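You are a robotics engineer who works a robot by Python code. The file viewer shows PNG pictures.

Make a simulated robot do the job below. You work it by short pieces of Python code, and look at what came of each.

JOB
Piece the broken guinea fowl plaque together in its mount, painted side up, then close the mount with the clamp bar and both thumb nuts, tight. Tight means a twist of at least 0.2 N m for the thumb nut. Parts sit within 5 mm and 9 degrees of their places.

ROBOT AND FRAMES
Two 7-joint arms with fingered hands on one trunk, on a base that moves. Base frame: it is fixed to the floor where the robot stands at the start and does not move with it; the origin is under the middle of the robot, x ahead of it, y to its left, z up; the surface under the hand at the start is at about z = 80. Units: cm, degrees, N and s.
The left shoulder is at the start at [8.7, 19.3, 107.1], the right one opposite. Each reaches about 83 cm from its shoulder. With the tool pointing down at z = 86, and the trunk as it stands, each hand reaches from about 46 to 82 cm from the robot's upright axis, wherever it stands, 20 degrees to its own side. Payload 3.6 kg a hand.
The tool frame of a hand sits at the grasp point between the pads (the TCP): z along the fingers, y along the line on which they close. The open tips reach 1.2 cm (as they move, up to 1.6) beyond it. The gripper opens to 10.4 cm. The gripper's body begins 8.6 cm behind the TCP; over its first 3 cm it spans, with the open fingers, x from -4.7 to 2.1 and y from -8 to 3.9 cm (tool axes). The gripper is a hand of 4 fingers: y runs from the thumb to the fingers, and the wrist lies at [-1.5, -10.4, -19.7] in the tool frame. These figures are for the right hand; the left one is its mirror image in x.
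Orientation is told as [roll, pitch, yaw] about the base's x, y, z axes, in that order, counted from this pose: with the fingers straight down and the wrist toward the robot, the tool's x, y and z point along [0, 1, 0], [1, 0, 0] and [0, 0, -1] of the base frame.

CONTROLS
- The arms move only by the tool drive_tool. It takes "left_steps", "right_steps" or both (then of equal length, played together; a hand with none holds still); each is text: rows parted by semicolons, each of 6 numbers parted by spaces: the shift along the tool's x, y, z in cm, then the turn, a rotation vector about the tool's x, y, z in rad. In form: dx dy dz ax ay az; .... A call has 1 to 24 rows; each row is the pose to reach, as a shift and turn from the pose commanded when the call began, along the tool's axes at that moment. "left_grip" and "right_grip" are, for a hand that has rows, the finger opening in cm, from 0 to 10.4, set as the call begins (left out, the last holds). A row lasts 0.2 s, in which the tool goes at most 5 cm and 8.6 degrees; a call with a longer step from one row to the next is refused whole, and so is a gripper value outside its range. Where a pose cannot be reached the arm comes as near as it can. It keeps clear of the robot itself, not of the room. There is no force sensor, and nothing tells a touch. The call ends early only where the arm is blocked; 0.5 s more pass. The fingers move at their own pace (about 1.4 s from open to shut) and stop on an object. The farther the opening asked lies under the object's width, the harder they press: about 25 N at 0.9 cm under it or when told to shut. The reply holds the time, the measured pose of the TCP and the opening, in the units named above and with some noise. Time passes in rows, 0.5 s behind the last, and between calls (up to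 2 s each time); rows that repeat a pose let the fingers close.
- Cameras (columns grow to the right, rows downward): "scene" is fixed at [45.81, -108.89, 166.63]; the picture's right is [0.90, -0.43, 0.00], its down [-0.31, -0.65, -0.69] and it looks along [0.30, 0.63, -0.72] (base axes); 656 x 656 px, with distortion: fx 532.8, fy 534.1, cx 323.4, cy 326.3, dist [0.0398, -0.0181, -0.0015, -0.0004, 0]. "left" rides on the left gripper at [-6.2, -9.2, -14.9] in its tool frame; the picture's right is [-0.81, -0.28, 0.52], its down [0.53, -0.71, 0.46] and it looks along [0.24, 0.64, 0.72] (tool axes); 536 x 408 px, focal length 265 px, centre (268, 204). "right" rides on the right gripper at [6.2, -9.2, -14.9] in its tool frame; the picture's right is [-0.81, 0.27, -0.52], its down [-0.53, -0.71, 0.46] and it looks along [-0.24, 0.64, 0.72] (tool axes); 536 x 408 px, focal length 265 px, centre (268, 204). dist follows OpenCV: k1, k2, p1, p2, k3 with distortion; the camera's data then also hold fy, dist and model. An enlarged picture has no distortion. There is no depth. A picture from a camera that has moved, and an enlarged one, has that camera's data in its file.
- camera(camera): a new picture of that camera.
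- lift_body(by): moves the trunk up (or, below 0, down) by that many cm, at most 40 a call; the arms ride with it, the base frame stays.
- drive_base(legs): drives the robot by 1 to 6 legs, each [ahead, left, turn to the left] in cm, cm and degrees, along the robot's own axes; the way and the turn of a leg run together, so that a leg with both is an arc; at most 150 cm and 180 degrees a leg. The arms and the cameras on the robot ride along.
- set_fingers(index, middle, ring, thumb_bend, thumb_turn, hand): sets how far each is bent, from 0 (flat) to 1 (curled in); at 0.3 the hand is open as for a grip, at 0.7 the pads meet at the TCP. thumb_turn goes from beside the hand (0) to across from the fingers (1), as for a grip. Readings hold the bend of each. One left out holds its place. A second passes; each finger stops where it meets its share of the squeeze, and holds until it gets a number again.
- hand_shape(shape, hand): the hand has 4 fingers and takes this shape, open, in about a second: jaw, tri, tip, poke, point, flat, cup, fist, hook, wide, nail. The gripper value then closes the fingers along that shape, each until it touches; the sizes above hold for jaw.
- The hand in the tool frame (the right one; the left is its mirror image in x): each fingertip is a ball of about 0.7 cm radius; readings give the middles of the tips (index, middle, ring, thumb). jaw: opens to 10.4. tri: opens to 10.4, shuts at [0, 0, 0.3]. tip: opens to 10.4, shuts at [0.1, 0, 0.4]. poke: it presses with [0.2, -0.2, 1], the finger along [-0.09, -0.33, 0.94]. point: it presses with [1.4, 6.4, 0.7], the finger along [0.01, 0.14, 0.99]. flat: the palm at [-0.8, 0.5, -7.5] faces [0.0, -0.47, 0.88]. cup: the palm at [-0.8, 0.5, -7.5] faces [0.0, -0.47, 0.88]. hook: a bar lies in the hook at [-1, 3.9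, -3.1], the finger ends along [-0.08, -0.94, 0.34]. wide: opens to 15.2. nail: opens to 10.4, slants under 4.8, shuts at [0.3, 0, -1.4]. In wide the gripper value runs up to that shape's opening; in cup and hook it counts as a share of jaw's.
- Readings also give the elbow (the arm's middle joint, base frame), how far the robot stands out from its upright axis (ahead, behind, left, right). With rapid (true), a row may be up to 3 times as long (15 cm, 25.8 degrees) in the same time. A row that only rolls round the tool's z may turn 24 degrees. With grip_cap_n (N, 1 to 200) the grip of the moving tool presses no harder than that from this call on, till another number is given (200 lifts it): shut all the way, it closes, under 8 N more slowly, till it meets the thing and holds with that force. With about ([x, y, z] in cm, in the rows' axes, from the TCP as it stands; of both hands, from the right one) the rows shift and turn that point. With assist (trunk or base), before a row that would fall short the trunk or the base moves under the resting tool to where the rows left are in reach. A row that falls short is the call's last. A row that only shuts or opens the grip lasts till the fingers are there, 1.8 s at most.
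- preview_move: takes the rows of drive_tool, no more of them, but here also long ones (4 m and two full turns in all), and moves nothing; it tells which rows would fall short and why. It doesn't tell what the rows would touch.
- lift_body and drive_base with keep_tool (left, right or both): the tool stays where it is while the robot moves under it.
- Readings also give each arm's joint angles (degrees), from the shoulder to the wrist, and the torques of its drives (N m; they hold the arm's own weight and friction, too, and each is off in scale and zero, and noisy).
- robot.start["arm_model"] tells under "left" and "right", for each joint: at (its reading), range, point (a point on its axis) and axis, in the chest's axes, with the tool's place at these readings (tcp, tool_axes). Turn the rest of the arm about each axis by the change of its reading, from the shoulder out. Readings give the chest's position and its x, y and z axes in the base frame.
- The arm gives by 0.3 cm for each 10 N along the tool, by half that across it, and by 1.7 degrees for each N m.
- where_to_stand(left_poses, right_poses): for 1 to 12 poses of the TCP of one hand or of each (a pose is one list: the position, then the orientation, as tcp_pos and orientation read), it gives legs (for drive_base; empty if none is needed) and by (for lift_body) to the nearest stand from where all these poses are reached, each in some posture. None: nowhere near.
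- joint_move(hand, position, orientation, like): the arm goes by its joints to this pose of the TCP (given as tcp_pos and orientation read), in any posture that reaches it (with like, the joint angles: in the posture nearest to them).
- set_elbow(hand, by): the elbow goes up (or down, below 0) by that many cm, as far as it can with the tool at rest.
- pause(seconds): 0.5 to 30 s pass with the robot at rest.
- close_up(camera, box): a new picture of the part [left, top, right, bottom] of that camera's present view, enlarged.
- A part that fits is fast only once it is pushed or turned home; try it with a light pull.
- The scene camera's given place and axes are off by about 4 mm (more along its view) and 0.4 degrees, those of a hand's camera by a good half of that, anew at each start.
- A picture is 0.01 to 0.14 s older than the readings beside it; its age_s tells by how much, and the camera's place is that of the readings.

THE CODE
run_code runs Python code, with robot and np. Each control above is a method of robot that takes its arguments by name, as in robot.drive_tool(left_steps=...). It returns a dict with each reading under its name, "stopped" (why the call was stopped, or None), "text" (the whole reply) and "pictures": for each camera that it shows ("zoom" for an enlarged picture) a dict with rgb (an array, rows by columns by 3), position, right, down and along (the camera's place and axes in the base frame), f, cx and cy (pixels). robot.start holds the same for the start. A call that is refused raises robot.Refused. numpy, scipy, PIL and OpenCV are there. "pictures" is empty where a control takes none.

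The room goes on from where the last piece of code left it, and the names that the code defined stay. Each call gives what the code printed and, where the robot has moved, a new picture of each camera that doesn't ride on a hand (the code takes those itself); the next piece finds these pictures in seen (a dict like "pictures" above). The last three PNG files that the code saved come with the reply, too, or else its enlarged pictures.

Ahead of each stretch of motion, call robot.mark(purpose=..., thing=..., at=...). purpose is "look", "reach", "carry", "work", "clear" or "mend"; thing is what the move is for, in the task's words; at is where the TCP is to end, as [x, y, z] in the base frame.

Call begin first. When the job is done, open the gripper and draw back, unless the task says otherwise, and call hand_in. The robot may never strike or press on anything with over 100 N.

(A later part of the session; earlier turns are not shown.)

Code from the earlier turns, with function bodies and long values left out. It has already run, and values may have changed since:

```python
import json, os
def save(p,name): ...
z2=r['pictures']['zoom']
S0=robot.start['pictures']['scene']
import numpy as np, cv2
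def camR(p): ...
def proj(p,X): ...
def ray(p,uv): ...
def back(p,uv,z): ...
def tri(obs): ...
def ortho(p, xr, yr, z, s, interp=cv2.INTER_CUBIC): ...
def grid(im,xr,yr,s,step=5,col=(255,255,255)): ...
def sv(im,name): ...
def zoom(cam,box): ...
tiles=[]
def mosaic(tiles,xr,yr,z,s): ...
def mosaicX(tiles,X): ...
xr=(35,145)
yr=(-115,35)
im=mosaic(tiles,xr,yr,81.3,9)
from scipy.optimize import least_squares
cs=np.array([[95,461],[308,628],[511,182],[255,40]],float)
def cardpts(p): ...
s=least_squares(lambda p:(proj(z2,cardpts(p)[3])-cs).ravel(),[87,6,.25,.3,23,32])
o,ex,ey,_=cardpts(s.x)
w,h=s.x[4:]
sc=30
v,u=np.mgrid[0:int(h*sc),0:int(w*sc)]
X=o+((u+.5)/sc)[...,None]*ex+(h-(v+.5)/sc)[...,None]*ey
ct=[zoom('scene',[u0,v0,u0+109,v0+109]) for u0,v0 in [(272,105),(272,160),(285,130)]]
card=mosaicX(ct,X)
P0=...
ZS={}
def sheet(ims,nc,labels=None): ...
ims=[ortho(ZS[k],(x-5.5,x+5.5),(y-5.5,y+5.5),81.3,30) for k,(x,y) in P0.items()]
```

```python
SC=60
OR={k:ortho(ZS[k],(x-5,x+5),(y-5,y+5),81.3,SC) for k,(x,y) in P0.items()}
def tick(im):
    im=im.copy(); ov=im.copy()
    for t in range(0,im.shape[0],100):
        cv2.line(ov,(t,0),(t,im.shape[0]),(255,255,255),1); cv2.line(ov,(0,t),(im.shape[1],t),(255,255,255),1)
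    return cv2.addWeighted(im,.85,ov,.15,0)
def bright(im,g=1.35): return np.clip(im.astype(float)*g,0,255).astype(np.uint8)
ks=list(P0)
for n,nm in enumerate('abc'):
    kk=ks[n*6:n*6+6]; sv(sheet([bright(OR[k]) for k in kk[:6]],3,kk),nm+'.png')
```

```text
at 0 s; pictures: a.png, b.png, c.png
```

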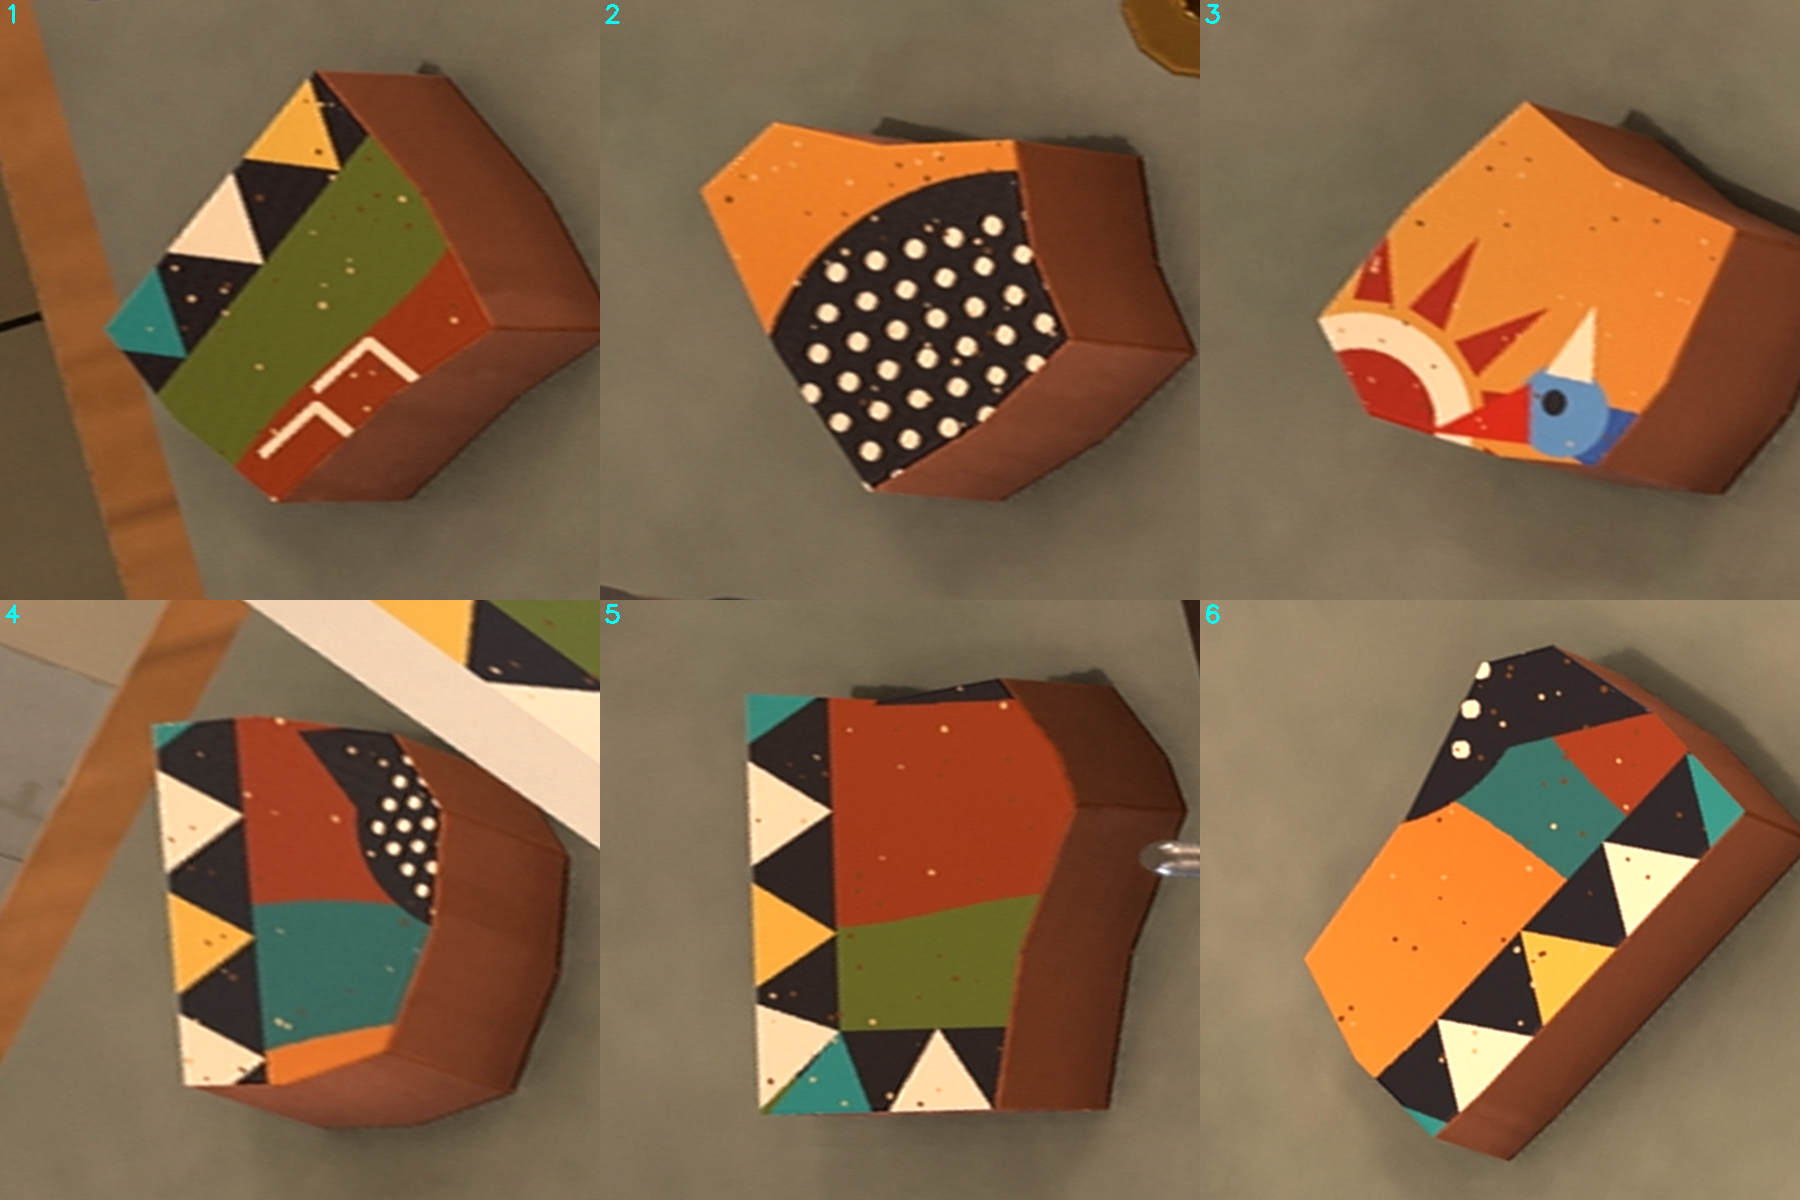

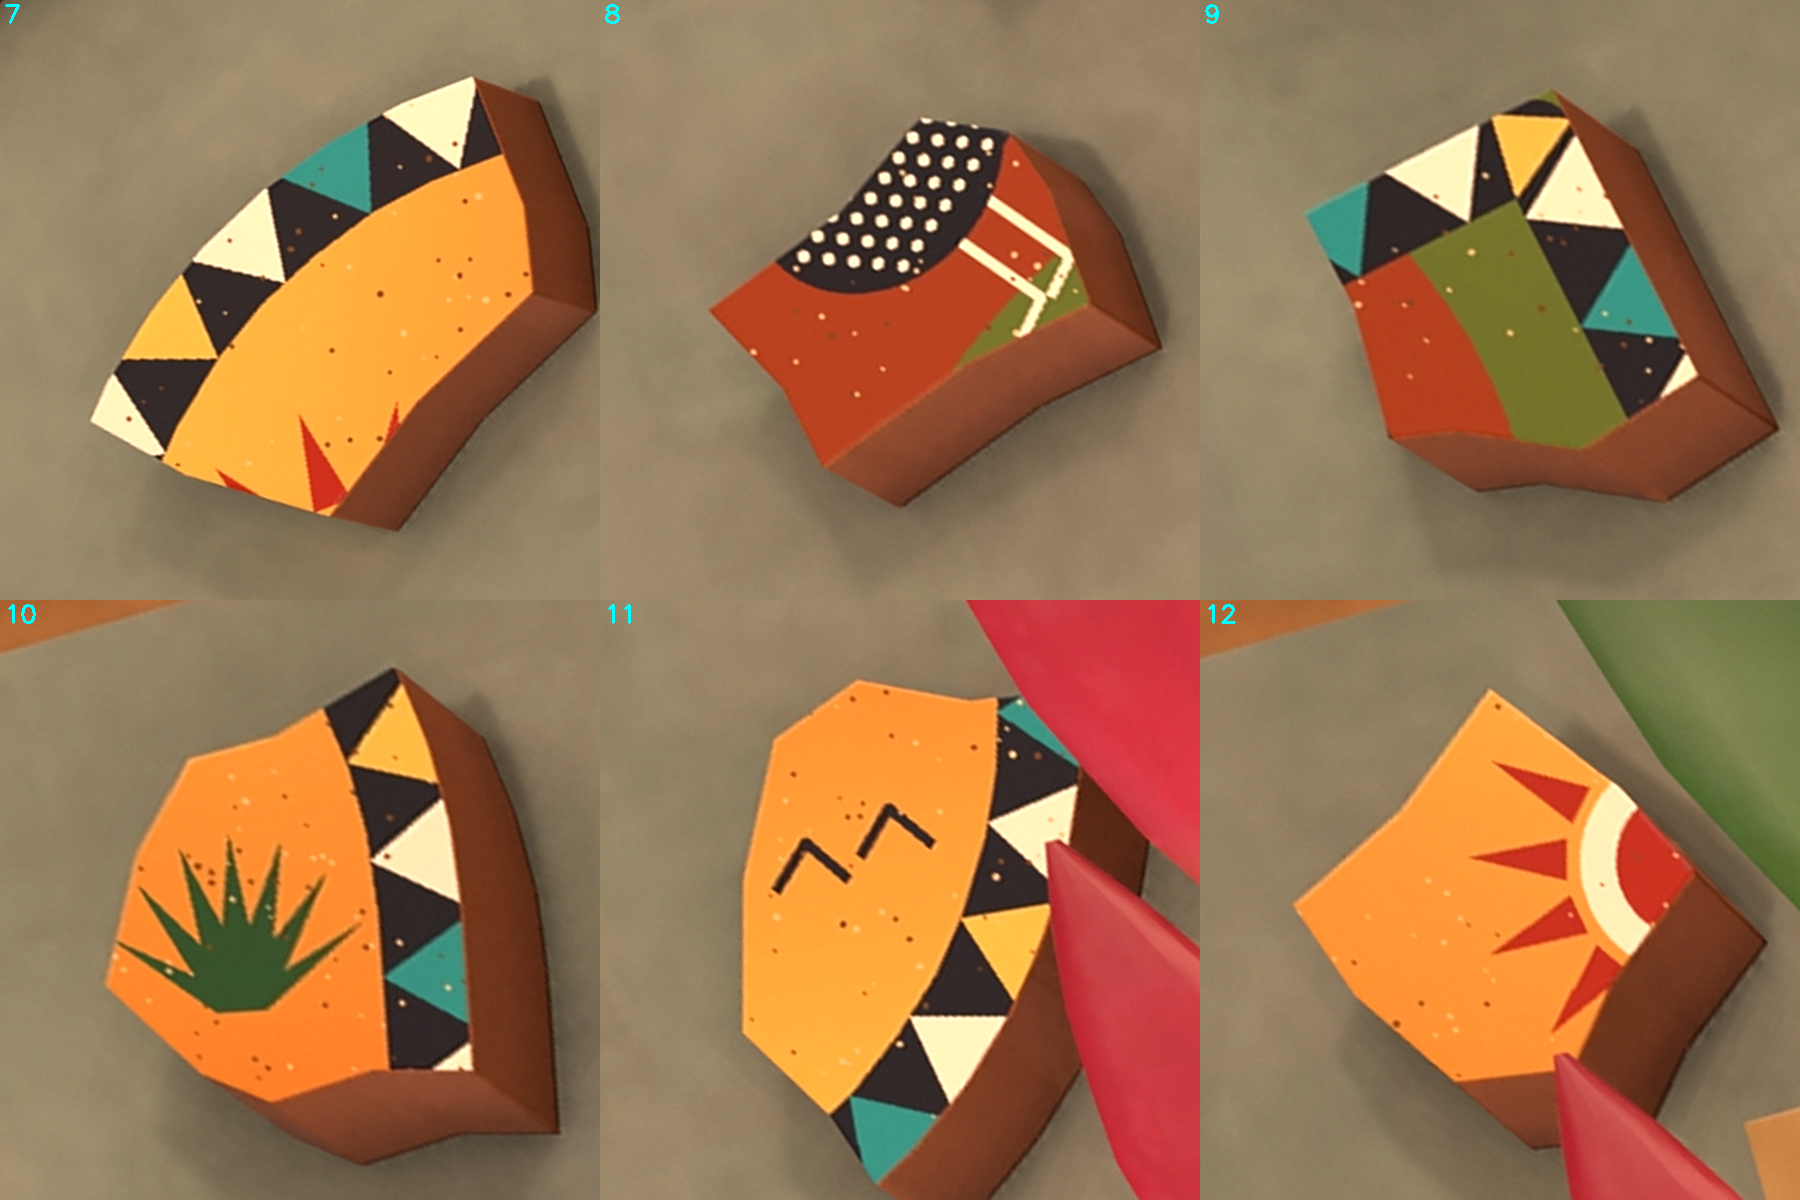

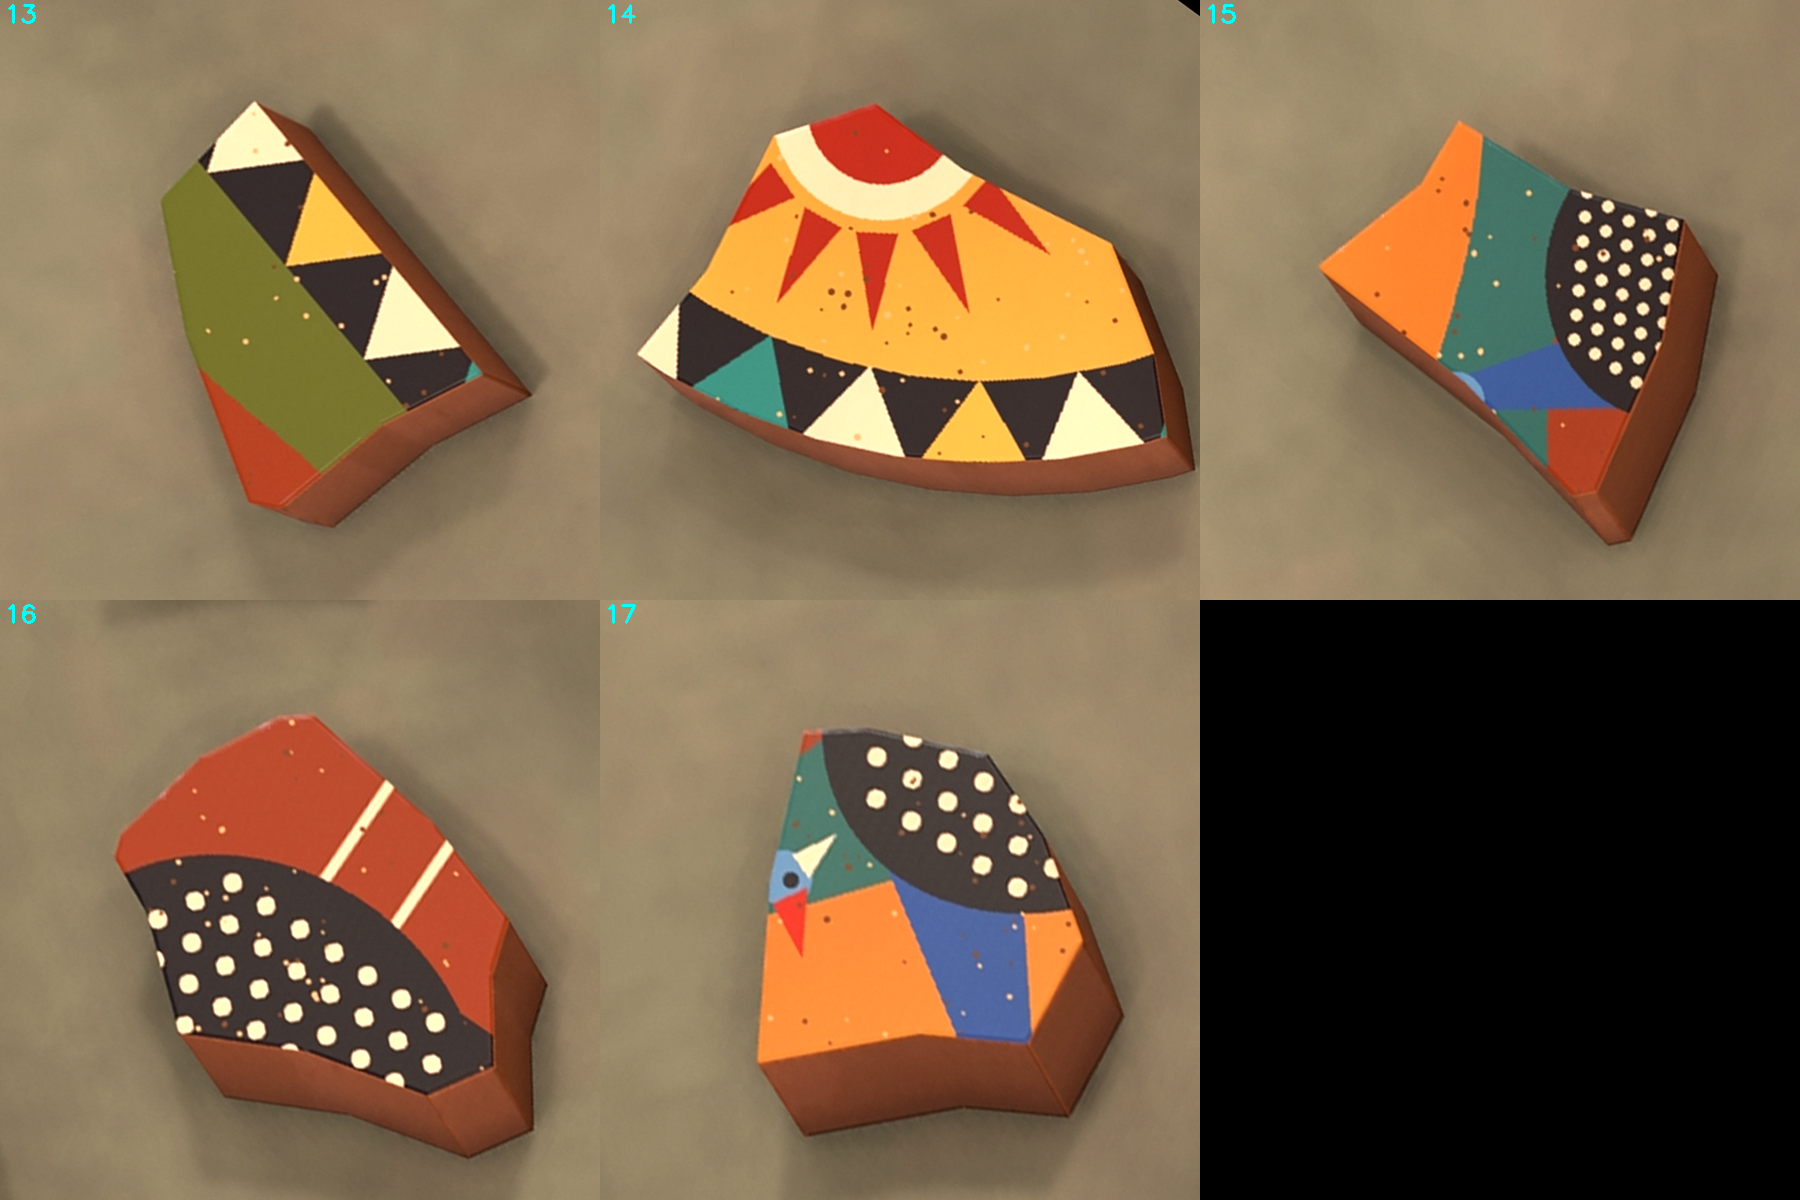

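```python
PP={1:[(314,72),(415,187),(493,328),(385,400),(277,501),(172,415),(104,329)],
2:[(776,124),(878,146),(1016,140),(1029,245),(1069,340),(975,428),(872,490),(781,352),(700,191)],
3:[(1526,101),(1615,171),(1735,229),(1678,358),(1604,465),(1490,455),(1368,413),(1317,318),(1412,205)],
4:[(152,724),(275,716),(391,733),(441,806),(433,927),(388,1050),(290,1083),(186,1085)],
5:[(746,694),(875,701),(1003,679),(1057,745),(1076,806),(1024,945),(996,1109),(760,1114)],
6:[(1553,645),(1657,714),(1745,811),(1437,1137),(1358,1058),(1305,959),(1404,822),(1479,663)],
7:[(473,76),(523,200),(533,291),(418,388),(332,517),(185,474),(90,420),(116,370),(180,278),(272,185),(378,118)],
8:[(921,117),(1008,132),(1052,190),(1088,305),(960,368),(826,467),(783,385),(709,310),(832,215)],
9:[(1555,90),(1698,376),(1584,449),(1465,431),(1390,437),(1357,315),(1304,214)],
10:[(396,667),(437,770),(461,905),(474,1072),(378,1070),(272,1102),(200,1072),(106,985),(135,860),(189,759),(275,736)],
11:[(857,680),(970,701),(1082,690),(1079,780),(1052,903),(1015,1003),(950,1103),(879,1184),(830,1112),(743,1032),(742,885),(775,740)],
12:[(1491,689),(1615,784),(1695,872),(1618,975),(1572,1070),(1459,1081),(1357,995),(1294,905),(1402,812)],
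13:[(255,101),(482,376),(380,428),(282,508),(248,500),(186,335),(161,202)],
14:[(877,103),(975,177),(1112,243),(1153,355),(1165,438),(1035,460),(915,458),(795,433),(685,385),(637,354),(706,270),(774,135)],
15:[(1459,121),(1571,190),(1684,219),(1662,345),(1596,491),(1577,495),(1475,388),(1320,267),(1422,184)],
16:[(280,716),(315,716),(435,823),(506,918),(491,975),(493,1066),(430,1094),(310,1052),(180,1033),(152,925),(115,857),(122,833),(200,759)],
17:[(804,731),(870,729),(988,754),(1043,833),(1082,939),(1029,1043),(922,1034),(758,1062),(768,900)]}
PP={k:np.array(v,float)%600 for k,v in PP.items()}
# plaque frame: X to the right, Y up, origin bottom centre; card px -> cm with W=20
W=20.0
cl,cr,cb,ctp=44.5,679,765,36
def card2pl(uv): uv=np.asarray(uv,float); return np.stack([(uv[...,0]-(cl+cr)/2)/(cr-cl)*W,(cb-uv[...,1])/(cr-cl)*W],-1)
def pl2card(q): q=np.asarray(q,float); return np.stack([q[...,0]/W*(cr-cl)+(cl+cr)/2,cb-q[...,1]/W*(cr-cl)],-1)
# two landmark pairs each: (shard px),(card px)
LM={1:[((369,341),(254,656)),((185,357),(319,721))],
2:[((992,225),(341,418)),((870,451),(200,418))],
3:[((1554,402),(397,303)),((1477,238),(485,208))],
4:[((243,816),(637,570)),((265,1058),(637,450))],
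5:[((831,811),(86,608)),((939,1028),(136,720))],
6:[((1604,843),(86,486)),((1438,1019),(86,365))],
7:[((460,168),(597,232)),((217,358),(496,115))],
8:[((1068,258),(523,672)),((962,243),(497,622))],
9:[((1472,221),(637,685)),((1585,328),(564,722))],
10:[((371,860),(636,330)),((229,836),(565,314))],
11:[((806,840),(198,263)),((989,822),(88,318))],
12:[((1470,857),(275,255)),((1553,1032),(350,315))],
13:[((287,265),(441,722)),((365,358),(380,722))],
14:[((872,330),(351,98)),((1079,371),(247,108))],
15:[((1555,343),(465,505)),((1465,375),(447,465))],
16:[((388,783),(297,630)),((398,925),(254,572))],
17:[((790,880),(432,457)),((1025,913),(338,388))]}
def p2xy(uv): # shard px -> local cm (right, up)
    uv=np.asarray(uv,float); return np.stack([(uv[...,0]-300)/SC,(300-uv[...,1])/SC],-1)
def R2(a): return np.array([[np.cos(a),-np.sin(a)],[np.sin(a),np.cos(a)]])
cardf=cv2.GaussianBlur(card.astype(np.float32),(0,0),1.2)
from scipy.ndimage import map_coordinates
def samp(im,uv): return np.stack([map_coordinates(im[...,c],[uv[:,1]-.5,uv[:,0]-.5],order=1,mode='nearest') for c in range(3)],-1)
FIT={}
for k in P0:
    m=np.zeros((600,600),np.uint8); cv2.fillPoly(m,[PP[k].astype(np.int32)],1); m=cv2.erode(m,np.ones((13,13)))
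    vv,uu=np.nonzero(m[::4,::4]); uv=np.stack([uu*4+.5,vv*4+.5],-1); q=p2xy(uv)
    col=samp(cv2.GaussianBlur(OR[k].astype(np.float32),(0,0),2.5),uv)
    a=p2xy(np.array([l[0] for l in LM[k]])%600); b=card2pl([l[1] for l in LM[k]])
    th0=np.arctan2(*(b[1]-b[0])[::-1])-np.arctan2(*(a[1]-a[0])[::-1])
    # coarse search
    best=[]
    qs=q[::6]; cs_=col[::6]; cb_=cv2.GaussianBlur(card.astype(np.float32),(0,0),3)
    c0=b.mean(0)+R2(th0)@(q.mean(0)-a.mean(0))
    for dth in np.radians(np.arange(-30,31,5)):
        qq=(qs-q.mean(0))@R2(th0+dth).T
        for dx in np.arange(-2,2.1,.2):
            for dy in np.arange(-2,2.1,.2):
                u_=pl2card(qq+c0+[dx,dy]).astype(int); c=cb_[np.clip(u_[:,1],0,907),np.clip(u_[:,0],0,726)]
                g=(c*cs_).sum()/(c*c).sum(); best.append((np.abs(c*g-cs_).mean(),dth,dx,dy))
    best.sort(); res=[]
    for e,dth,dx,dy in best[:4]:
        t=c0+[dx,dy]-R2(th0+dth)@q.mean(0)
        def f(p):
            c=samp(cardf,pl2card(p[3]*q@R2(p[2]).T+p[:2])); g=(c*col).sum(0)/(c*c).sum(0); return (c*g-col).ravel()
        s=least_squares(f,[t[0],t[1],th0+dth,1.0],loss='soft_l1',f_scale=10,x_scale=[1,1,.3,.3],diff_step=None); res.append((np.abs(s.fun).mean(),s.x))
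    res.sort(key=lambda r:r[0]); FIT[k]=res[0][1]; print(k,round(res[0][0],1),res[0][1].round(3),round(np.degrees(res[0][1][2])))
def compose(FIT,s=45):
    Hh,Ww=int(25*s),int(22*s); out=np.zeros((Hh,Ww,3),np.uint8)
    v,u=np.mgrid[0:Hh,0:Ww]; Q=np.stack([(u+.5)/s-11,24-(v+.5)/s],-1)
    for k,p in FIT.items():
        q=(Q-p[:2])@R2(p[2])/p[3]; uv=np.stack([q[...,0]*SC+300-.5,300-q[...,1]*SC-.5],-1).astype(np.float32)
        m=np.zeros((600,600),np.uint8); cv2.fillPoly(m,[PP[k].astype(np.int32)],1)
        mm=cv2.remap(m,uv[...,0],uv[...,1],0)>0; out[mm]=bright(cv2.remap(OR[k],uv[...,0],uv[...,1],1))[mm]
    for k,p in FIT.items():
        pg=p[3]*p2xy(PP[k])@R2(p[2]).T+p[:2]; px=np.stack([(pg[:,0]+11)*s,(24-pg[:,1])*s],-1)
        cv2.polylines(out,[px.astype(np.int32)],True,(255,255,255),1); cv2.putText(out,str(k),tuple(px.mean(0).astype(int)),0,1,(0,255,255),2)
    return out
sv(compose(FIT),'a.png')
```

```text
1 3.9 [-3.197  2.217  2.251  0.949] 129
2 16.4 [-2.653 10.999  4.932  0.947] 283
3 2.2 [ 2.606 15.599 -1.453  0.945] -83
4 1.3 [7.88  7.454 3.054 0.947] 175
5 3.3 [-7.645  3.489 -0.034  0.95 ] -2
6 4.5 [-8.102 10.582  3.892  0.953] 223
7 2.3 [ 5.37  19.226  4.801  0.954] 275
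8 3.9 [ 2.939  4.797 -0.967  0.951] -55
9 4.0 [ 7.333  2.289 -2.043  0.945] -117
10 2.5 [ 7.427 13.152 -0.071  0.948] -4
11 3.8 [-6.53  16.985 -3.311  0.948] -190
12 1.3 [-2.052 15.69   0.46   0.947] 26
13 1.9 [1.947 1.556 4.011 0.948] 230
14 3.4 [-0.686 20.45  -2.869  0.951] -164
15 3.2 [3.941 9.057 4.798 0.951] 275
16 3.2 [-1.907  6.566  3.74   0.945] 214
17 4.8 [ 0.845 10.799  2.643  0.948] 151
at 0 s; pictures: a.png
```

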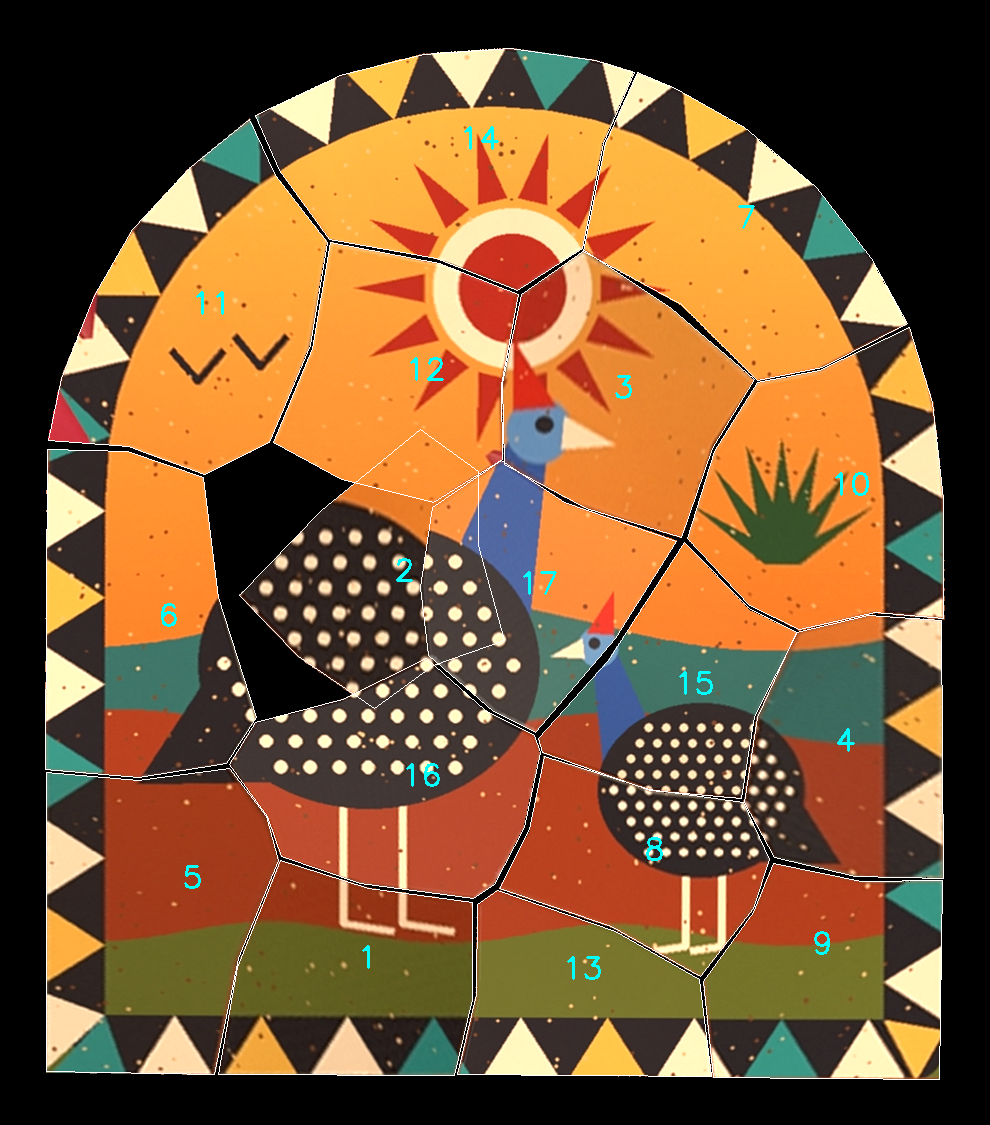

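```python
def rigid(a,b):
    a0,b0=a.mean(0),b.mean(0); H=(a-a0).T@(b-b0); th=np.arctan2(H[0,1]-H[1,0],H[0,0]+H[1,1]); return th,b0-R2(th)@a0
a=p2xy(np.array([(776,124),(700,191),(872,490),(1069,340),(1016,140)])%600)*.949
b=np.array([(273,443),(205,477),(257,720),(428,657),(433,503)],float); b=np.stack([b[:,0]/45-11,24-b[:,1]/45],-1)
th,t=rigid(a,b); k=2
m=np.zeros((600,600),np.uint8); cv2.fillPoly(m,[PP[k].astype(np.int32)],1); m=cv2.erode(m,np.ones((13,13)))
vv,uu=np.nonzero(m[::4,::4]); uv=np.stack([uu*4+.5,vv*4+.5],-1); q=p2xy(uv); col=samp(cv2.GaussianBlur(OR[k].astype(np.float32),(0,0),2.5),uv)
s=least_squares(f,[t[0],t[1],th,.949],loss='soft_l1',f_scale=10); FIT[2]=s.x; print(s.x,np.abs(s.fun).mean())
sv(compose(FIT),'a.png')
open('kin.py','w').write('''
import numpy as np
from scipy.spatial.transform import Rotation as Rot
RT0=np.array([[0,1,0],[1,0,0],[0,0,-1.]]).T
def rpy2R(o): return Rot.from_euler('xyz',o,degrees=True).as_matrix()@RT0
def R2rpy(R): return Rot.from_matrix(R@RT0.T).as_euler('xyz',degrees=True)
def Rz(d): a=np.radians(d); return np.array([[np.cos(a),-np.sin(a),0],[np.sin(a),np.cos(a),0],[0,0,1]])
class Arm:
    def __init__(s,m):
        s.at=np.array(m['at']); s.rng=np.array(m['range']); s.p=np.array(m['point']); s.a=np.array(m['axis']); s.a/=np.linalg.norm(s.a,axis=1)[:,None]
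        s.tcp=np.array(m['tcp']); s.R=Rot.from_matrix(np.array(m['tool_axes']).T).as_matrix()
        s.K=[np.array([[0,-a[2],a[1]],[a[2],0,-a[0]],[-a[1],a[0],0]]) for a in s.a]; s.K2=[k@k for k in s.K]
    def fk(s,q):
        R=np.eye(3); t=np.zeros(3); P=np.zeros((7,3)); A=np.zeros((7,3)); d=np.radians(q-s.at)
        for i in range(7):
            P[i]=R@s.p[i]+t; A[i]=R@s.a[i]
            Ri=np.eye(3)+np.sin(d[i])*s.K[i]+(1-np.cos(d[i]))*s.K2[i]
            R=R@Ri; t=P[i]-R@s.p[i]
        return R@s.tcp+t,R@s.R,P,A
    def ik(s,p,R,q0,it=60,margin=2.,center=0.0):
        q=np.array(q0,float); lo=s.rng[:,0]+margin; hi=s.rng[:,1]-margin; mid=(lo+hi)/2; half=(hi-lo)/2
        for n in range(it):
            x,Rr,P,A=s.fk(q); E=R@Rr.T
            w=Rot.from_matrix(E).as_rotvec(); e=np.r_[p-x,w*20]
            if np.linalg.norm(e)<0.03 and (center==0 or n>8): break
            J=np.r_[np.cross(A,x-P).T,A.T*20]; free=np.ones(7,bool)
            for _ in range(3):
                Jf=J*free; Ji=Jf.T@np.linalg.inv(Jf@Jf.T+np.eye(6)*0.5); dq=np.degrees(Ji@e)
                if center and n<it-6:
                    g=-((q-mid)/half)**3*center*free; dq+=g-Ji@(Jf@g)
                bad=((q<=lo+1e-6)&(dq<0))|((q>=hi-1e-6)&(dq>0))
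                if not (bad&free).any(): break
                free&=~bad
            m=np.abs(dq).max()
            if m>15: dq*=15/m
            q=np.clip(q+dq,lo,hi)
        x,Rr,P,A=s.fk(q)
        return q,np.linalg.norm(p-x)+20*np.linalg.norm(Rot.from_matrix(R@Rr.T).as_rotvec())
''')
exec(open('kin.py').read())
ARM={h:Arm(robot.start['arm_model'][h]) for h in ('left','right')}
st=robot.start
C=np.array(st['chest axes']).T; cp=np.array(st['chest position'])
for h in ARM:
    x,R,P,A=ARM[h].fk(np.array(st[h+'_joint angles'])); print(h,C@x+cp,R2rpy(C@R),(P@C.T+cp).round(1))
```

```text
[-3.9229349  10.82252214 -0.2983625   0.95058362] 3.8728888
left [ 42.69457295  21.31065435 104.16037   ] [0.00592555 0.01538181 0.04523833] [[  8.7  12.4 107. ]
 [  8.7  19.2 107. ]
 [ 13.7  27.  105.9]
 [ 27.2  44.4 105.3]
 [ 30.4  38.3 112.1]
 [ 32.3  22.8 123.9]
 [ 35.6  22.8 119.5]]
right [ 45.21164976 -18.00447384 108.67461562] [-0.05714626 -0.01274952 -0.06125056] [[  8.7 -12.6 107. ]
 [  8.7 -19.4 107. ]
 [ 10.1 -26.4 113. ]
 [ 15.9 -41.4 128.1]
 [ 23.1 -35.1 129.6]
 [ 34.8 -19.5 128.4]
 [ 38.1 -19.5 124. ]]
at 0 s; pictures: a.png
```

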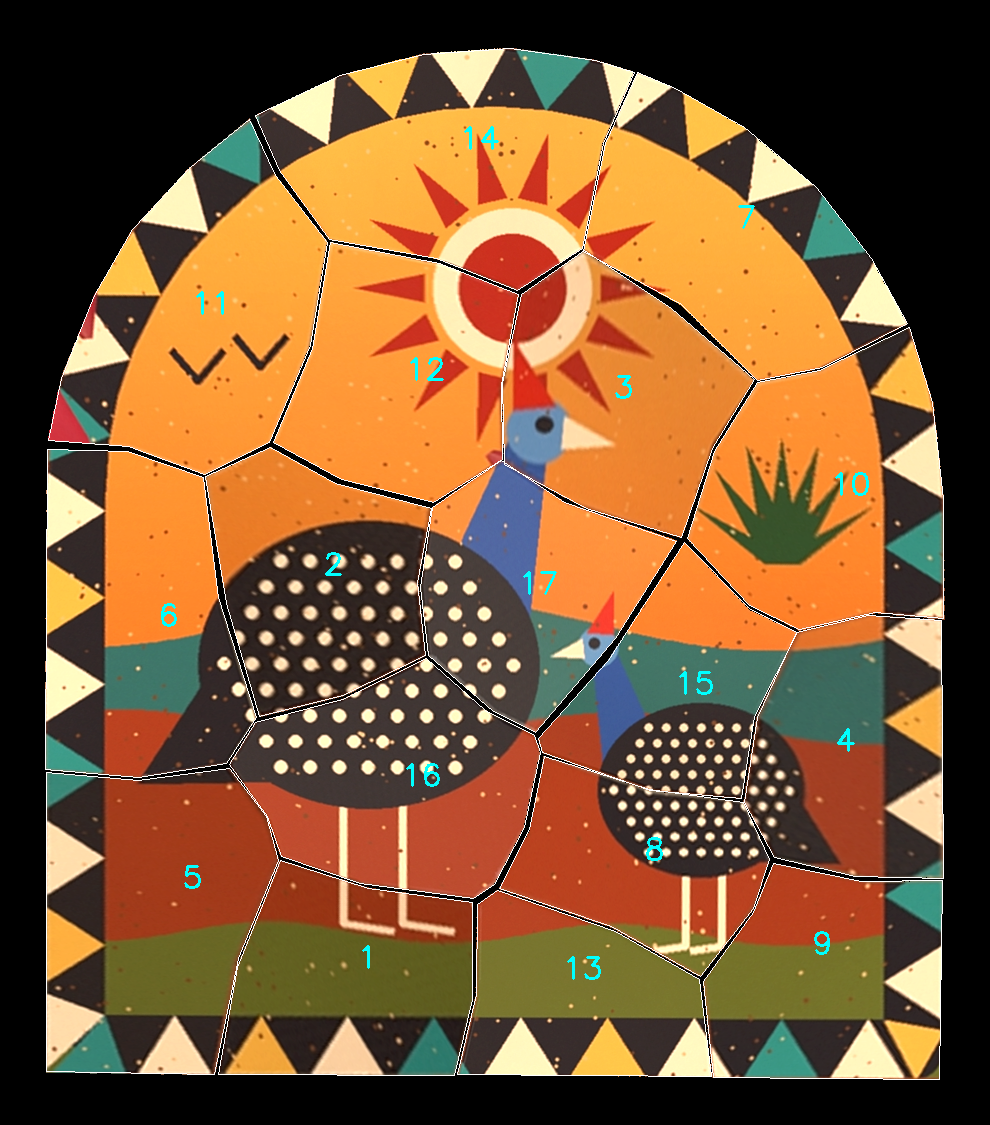

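```python
import time
rng=np.random.default_rng(0)
def reach(h,p,R,cp,C,seeds=None,n=6):
    A=ARM[h]; pl=C.T@(np.array(p)-cp); Rl=C.T@R
    for i in range(n):
        q0=seeds[i] if seeds is not None and i<len(seeds) else rng.uniform(A.rng[:,0],A.rng[:,1])
        q,e=A.ik(pl,Rl,q0,it=40)
        if e<0.1: return q
    return None
t0=time.time()
yaws=np.arange(-180,180,15)
print('      ',' '.join('%4d'%y for y in yaws))
for p in [(40,-15),(50,-15),(60,-15),(70,-15),(75,-15),(50,0),(60,0),(70,0),(50,-35),(60,-35),(50,15)]:
    row=[]; last=np.array(st['right_joint angles'])
    for y in yaws:
        q=reach('right',[p[0],p[1],82.5],rpy2R([0,0,y]),cp,C,[last],n=5)
        if q is not None: last=q
        row.append('   #' if q is not None else '   .')
    print(p,' '.join(row))
print(time.time()-t0, os.cpu_count())
```

```text
-180 -165 -150 -135 -120 -105  -90  -75  -60  -45  -30  -15    0   15   30   45   60   75   90  105  120  135  150  165
(40, -15)    #    #    .    .    .    #    .    #    #    #    .    .    .    .    .    #    #    #    #    #    #    #    #    #
(50, -15)    #    #    #    #    #    #    #    #    #    #    #    #    #    #    #    #    #    #    #    #    #    #    #    #
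(60, -15)    .    .    .    .    #    #    #    #    #    #    #    #    #    #    #    #    #    #    #    #    #    #    .    .
(70, -15)    .    .    .    .    .    .    .    #    #    #    #    #    #    #    #    #    #    .    .    .    .    .    .    .
(75, -15)    .    .    .    .    .    .    .    .    .    #    #    #    #    #    #    #    .    .    .    .    .    .    .    .
(50, 0)    #    #    #    #    #    #    #    #    #    #    #    #    #    #    #    #    #    #    #    #    #    #    #    #
(60, 0)    .    .    .    .    .    .    #    #    #    #    #    #    #    #    #    #    #    #    #    #    #    .    .    .
(70, 0)    .    .    .    .    .    .    .    .    .    #    #    #    #    #    #    #    #    .    .    .    .    .    .    .
(50, -35)    #    #    #    #    #    #    #    #    #    #    #    #    #    #    #    #    #    #    #    #    #    #    #    #
(60, -35)    .    .    .    .    #    #    #    #    #    #    #    #    #    #    #    #    #    #    #    .    .    .    .    .
(50, 15)    .    .    .    .    .    .    .    .    .    #    #    #    #    #    #    #    #    #    #    #    #    #    #    .
18.57446026802063 2
at 0 s; pictures: none, as the robot has not moved
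```

```python
for pose in [[77,-11,82.7,0,0,14],[55,-15,82.7,0,0,14],[120,-65.5,81,0,0,14],[115.5,-34.5,81,0,0,14],[115.5,-34.5,81,0,0,60],[111,-21,81,0,0,14],[81.5,-76,81,0,0,90]]:
    r=robot.where_to_stand(right_poses=[pose]); print(pose,r['text'])
for pose in [[90.5,18.5,81,0,0,14],[90.5,18.5,81,0,0,-60]]:
    r=robot.where_to_stand(left_poses=[pose]); print(pose,r['text'])
a=zoom('scene',[0,330,230,560]); save(a,'a.png')
b=zoom('scene',[0,50,200,250]); save(b,'b.png')
```

```text
[77, -11, 82.7, 0, 0, 14] legs: [[15.0, 0.0, 0.0]]
by: 0.0
[55, -15, 82.7, 0, 0, 14] legs: []
by: 0.0
[120, -65.5, 81, 0, 0, 14] legs: [[52.5, -37.5, 0.0], [0.0, 0.0, 15.0]]
by: 0.0
[115.5, -34.5, 81, 0, 0, 14] legs: [[45.0, -15.0, 0.0], [0.0, 0.0, 15.0]]
by: 0.0
[115.5, -34.5, 81, 0, 0, 60] legs: [[52.5, -37.5, 0.0], [0.0, 0.0, 15.0]]
by: 0.0
[111, -21, 81, 0, 0, 14] legs: [[45.0, -15.0, 0.0], [0.0, 0.0, 15.0]]
by: 0.0
[81.5, -76, 81, 0, 0, 90] legs: [[37.5, -37.5, 0.0]]
by: 0.0
[90.5, 18.5, 81, 0, 0, 14] legs: [[22.5, -7.5, 0.0]]
by: -10.0
[90.5, 18.5, 81, 0, 0, -60] legs: [[37.5, -15.0, 0.0]]
by: 0.0
at 0 s; pictures: scene, a.png, b.png
```

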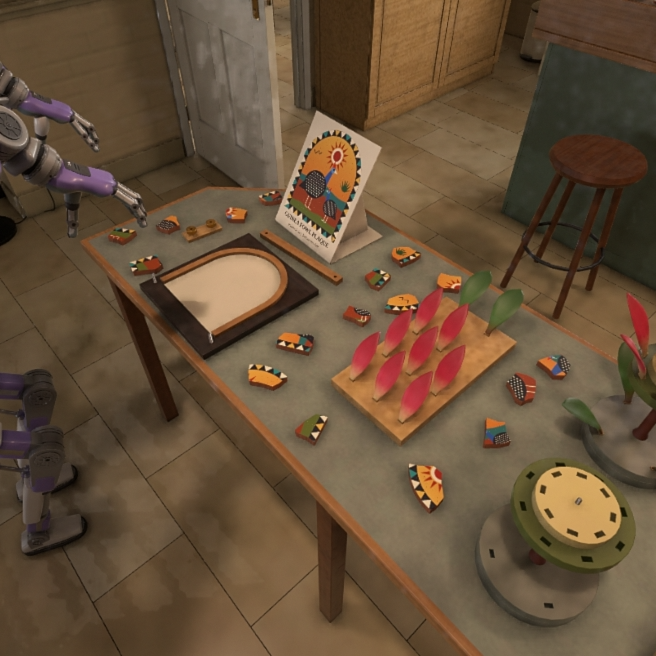

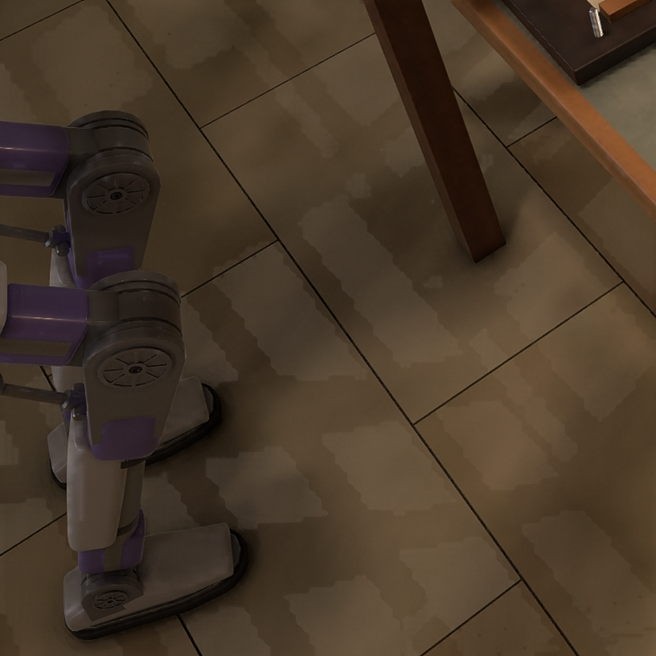

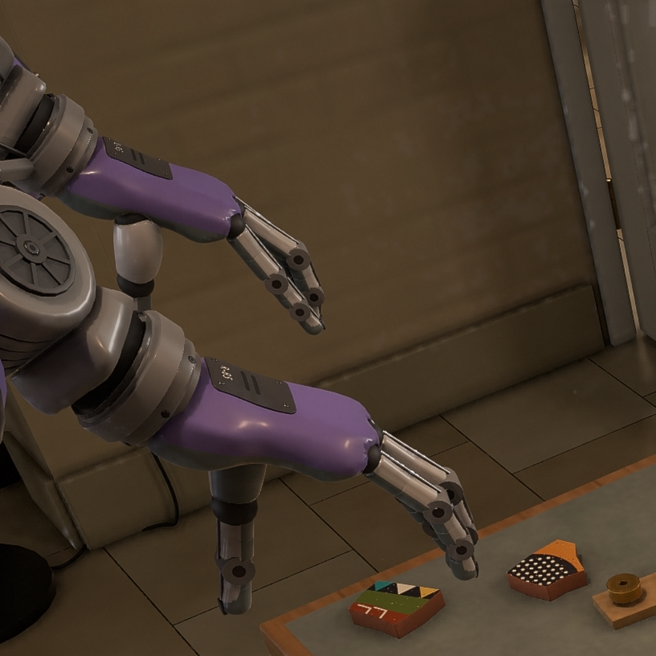

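```python
for i in range(4):
    r=robot.camera(camera='right'); p=r['pictures']['right']; print(p['position'],p['along'],p['age_s'],list(r.keys())[:8])
print(r['text'])
print('legs',back(S0,[171,418],0),back(S0,[331,615],0))
print('edge',back(S0,[82,240],80),back(S0,[480,655],80),back(S0,[207,187],80))
print(robot.preview_move(right_steps='0 0 1 0 0 0')['text'])
a=zoom('scene',[320,255,540,450]); save(a,'a.png'); ZB=a
b=zoom('scene',[456,280,656,640]); save(b,'b.png'); ZF=b
c=zoom('right',[260,70,536,260]); save(c,'c.png'); ZR2=c
```

```text
[ 36.03 -11.65 123.68] [ 0.6446 -0.2445 -0.7244] 0.04 ['stopped', 'text', 'taken', 'pictures']
[ 36.03 -11.65 123.68] [ 0.6446 -0.2445 -0.7244] 0.04 ['stopped', 'text', 'taken', 'pictures']
[ 36.03 -11.65 123.68] [ 0.6446 -0.2445 -0.7244] 0.04 ['stopped', 'text', 'taken', 'pictures']
[ 36.03 -11.65 123.68] [ 0.6446 -0.2445 -0.7244] 0.04 ['stopped', 'text', 'taken', 'pictures']
taken
legs [44.12733411 17.859901    0.        ] [ 68.18405412 -67.53125353   0.        ]
edge [38.31413492 22.5459996  80.        ] [  74.09098081 -100.9818743    80.        ] [75.83315562 33.54548608 80.        ]
every row is in reach
right fingertips at the last pose, as now bent (base frame): [[51.0, -17.3, 107.5], [51.1, -19.0, 107.4], [51.1, -20.7, 107.8], [39.3, -17.9, 107.6]]
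at 0 s; pictures: scene, a.png, b.png, c.png
```

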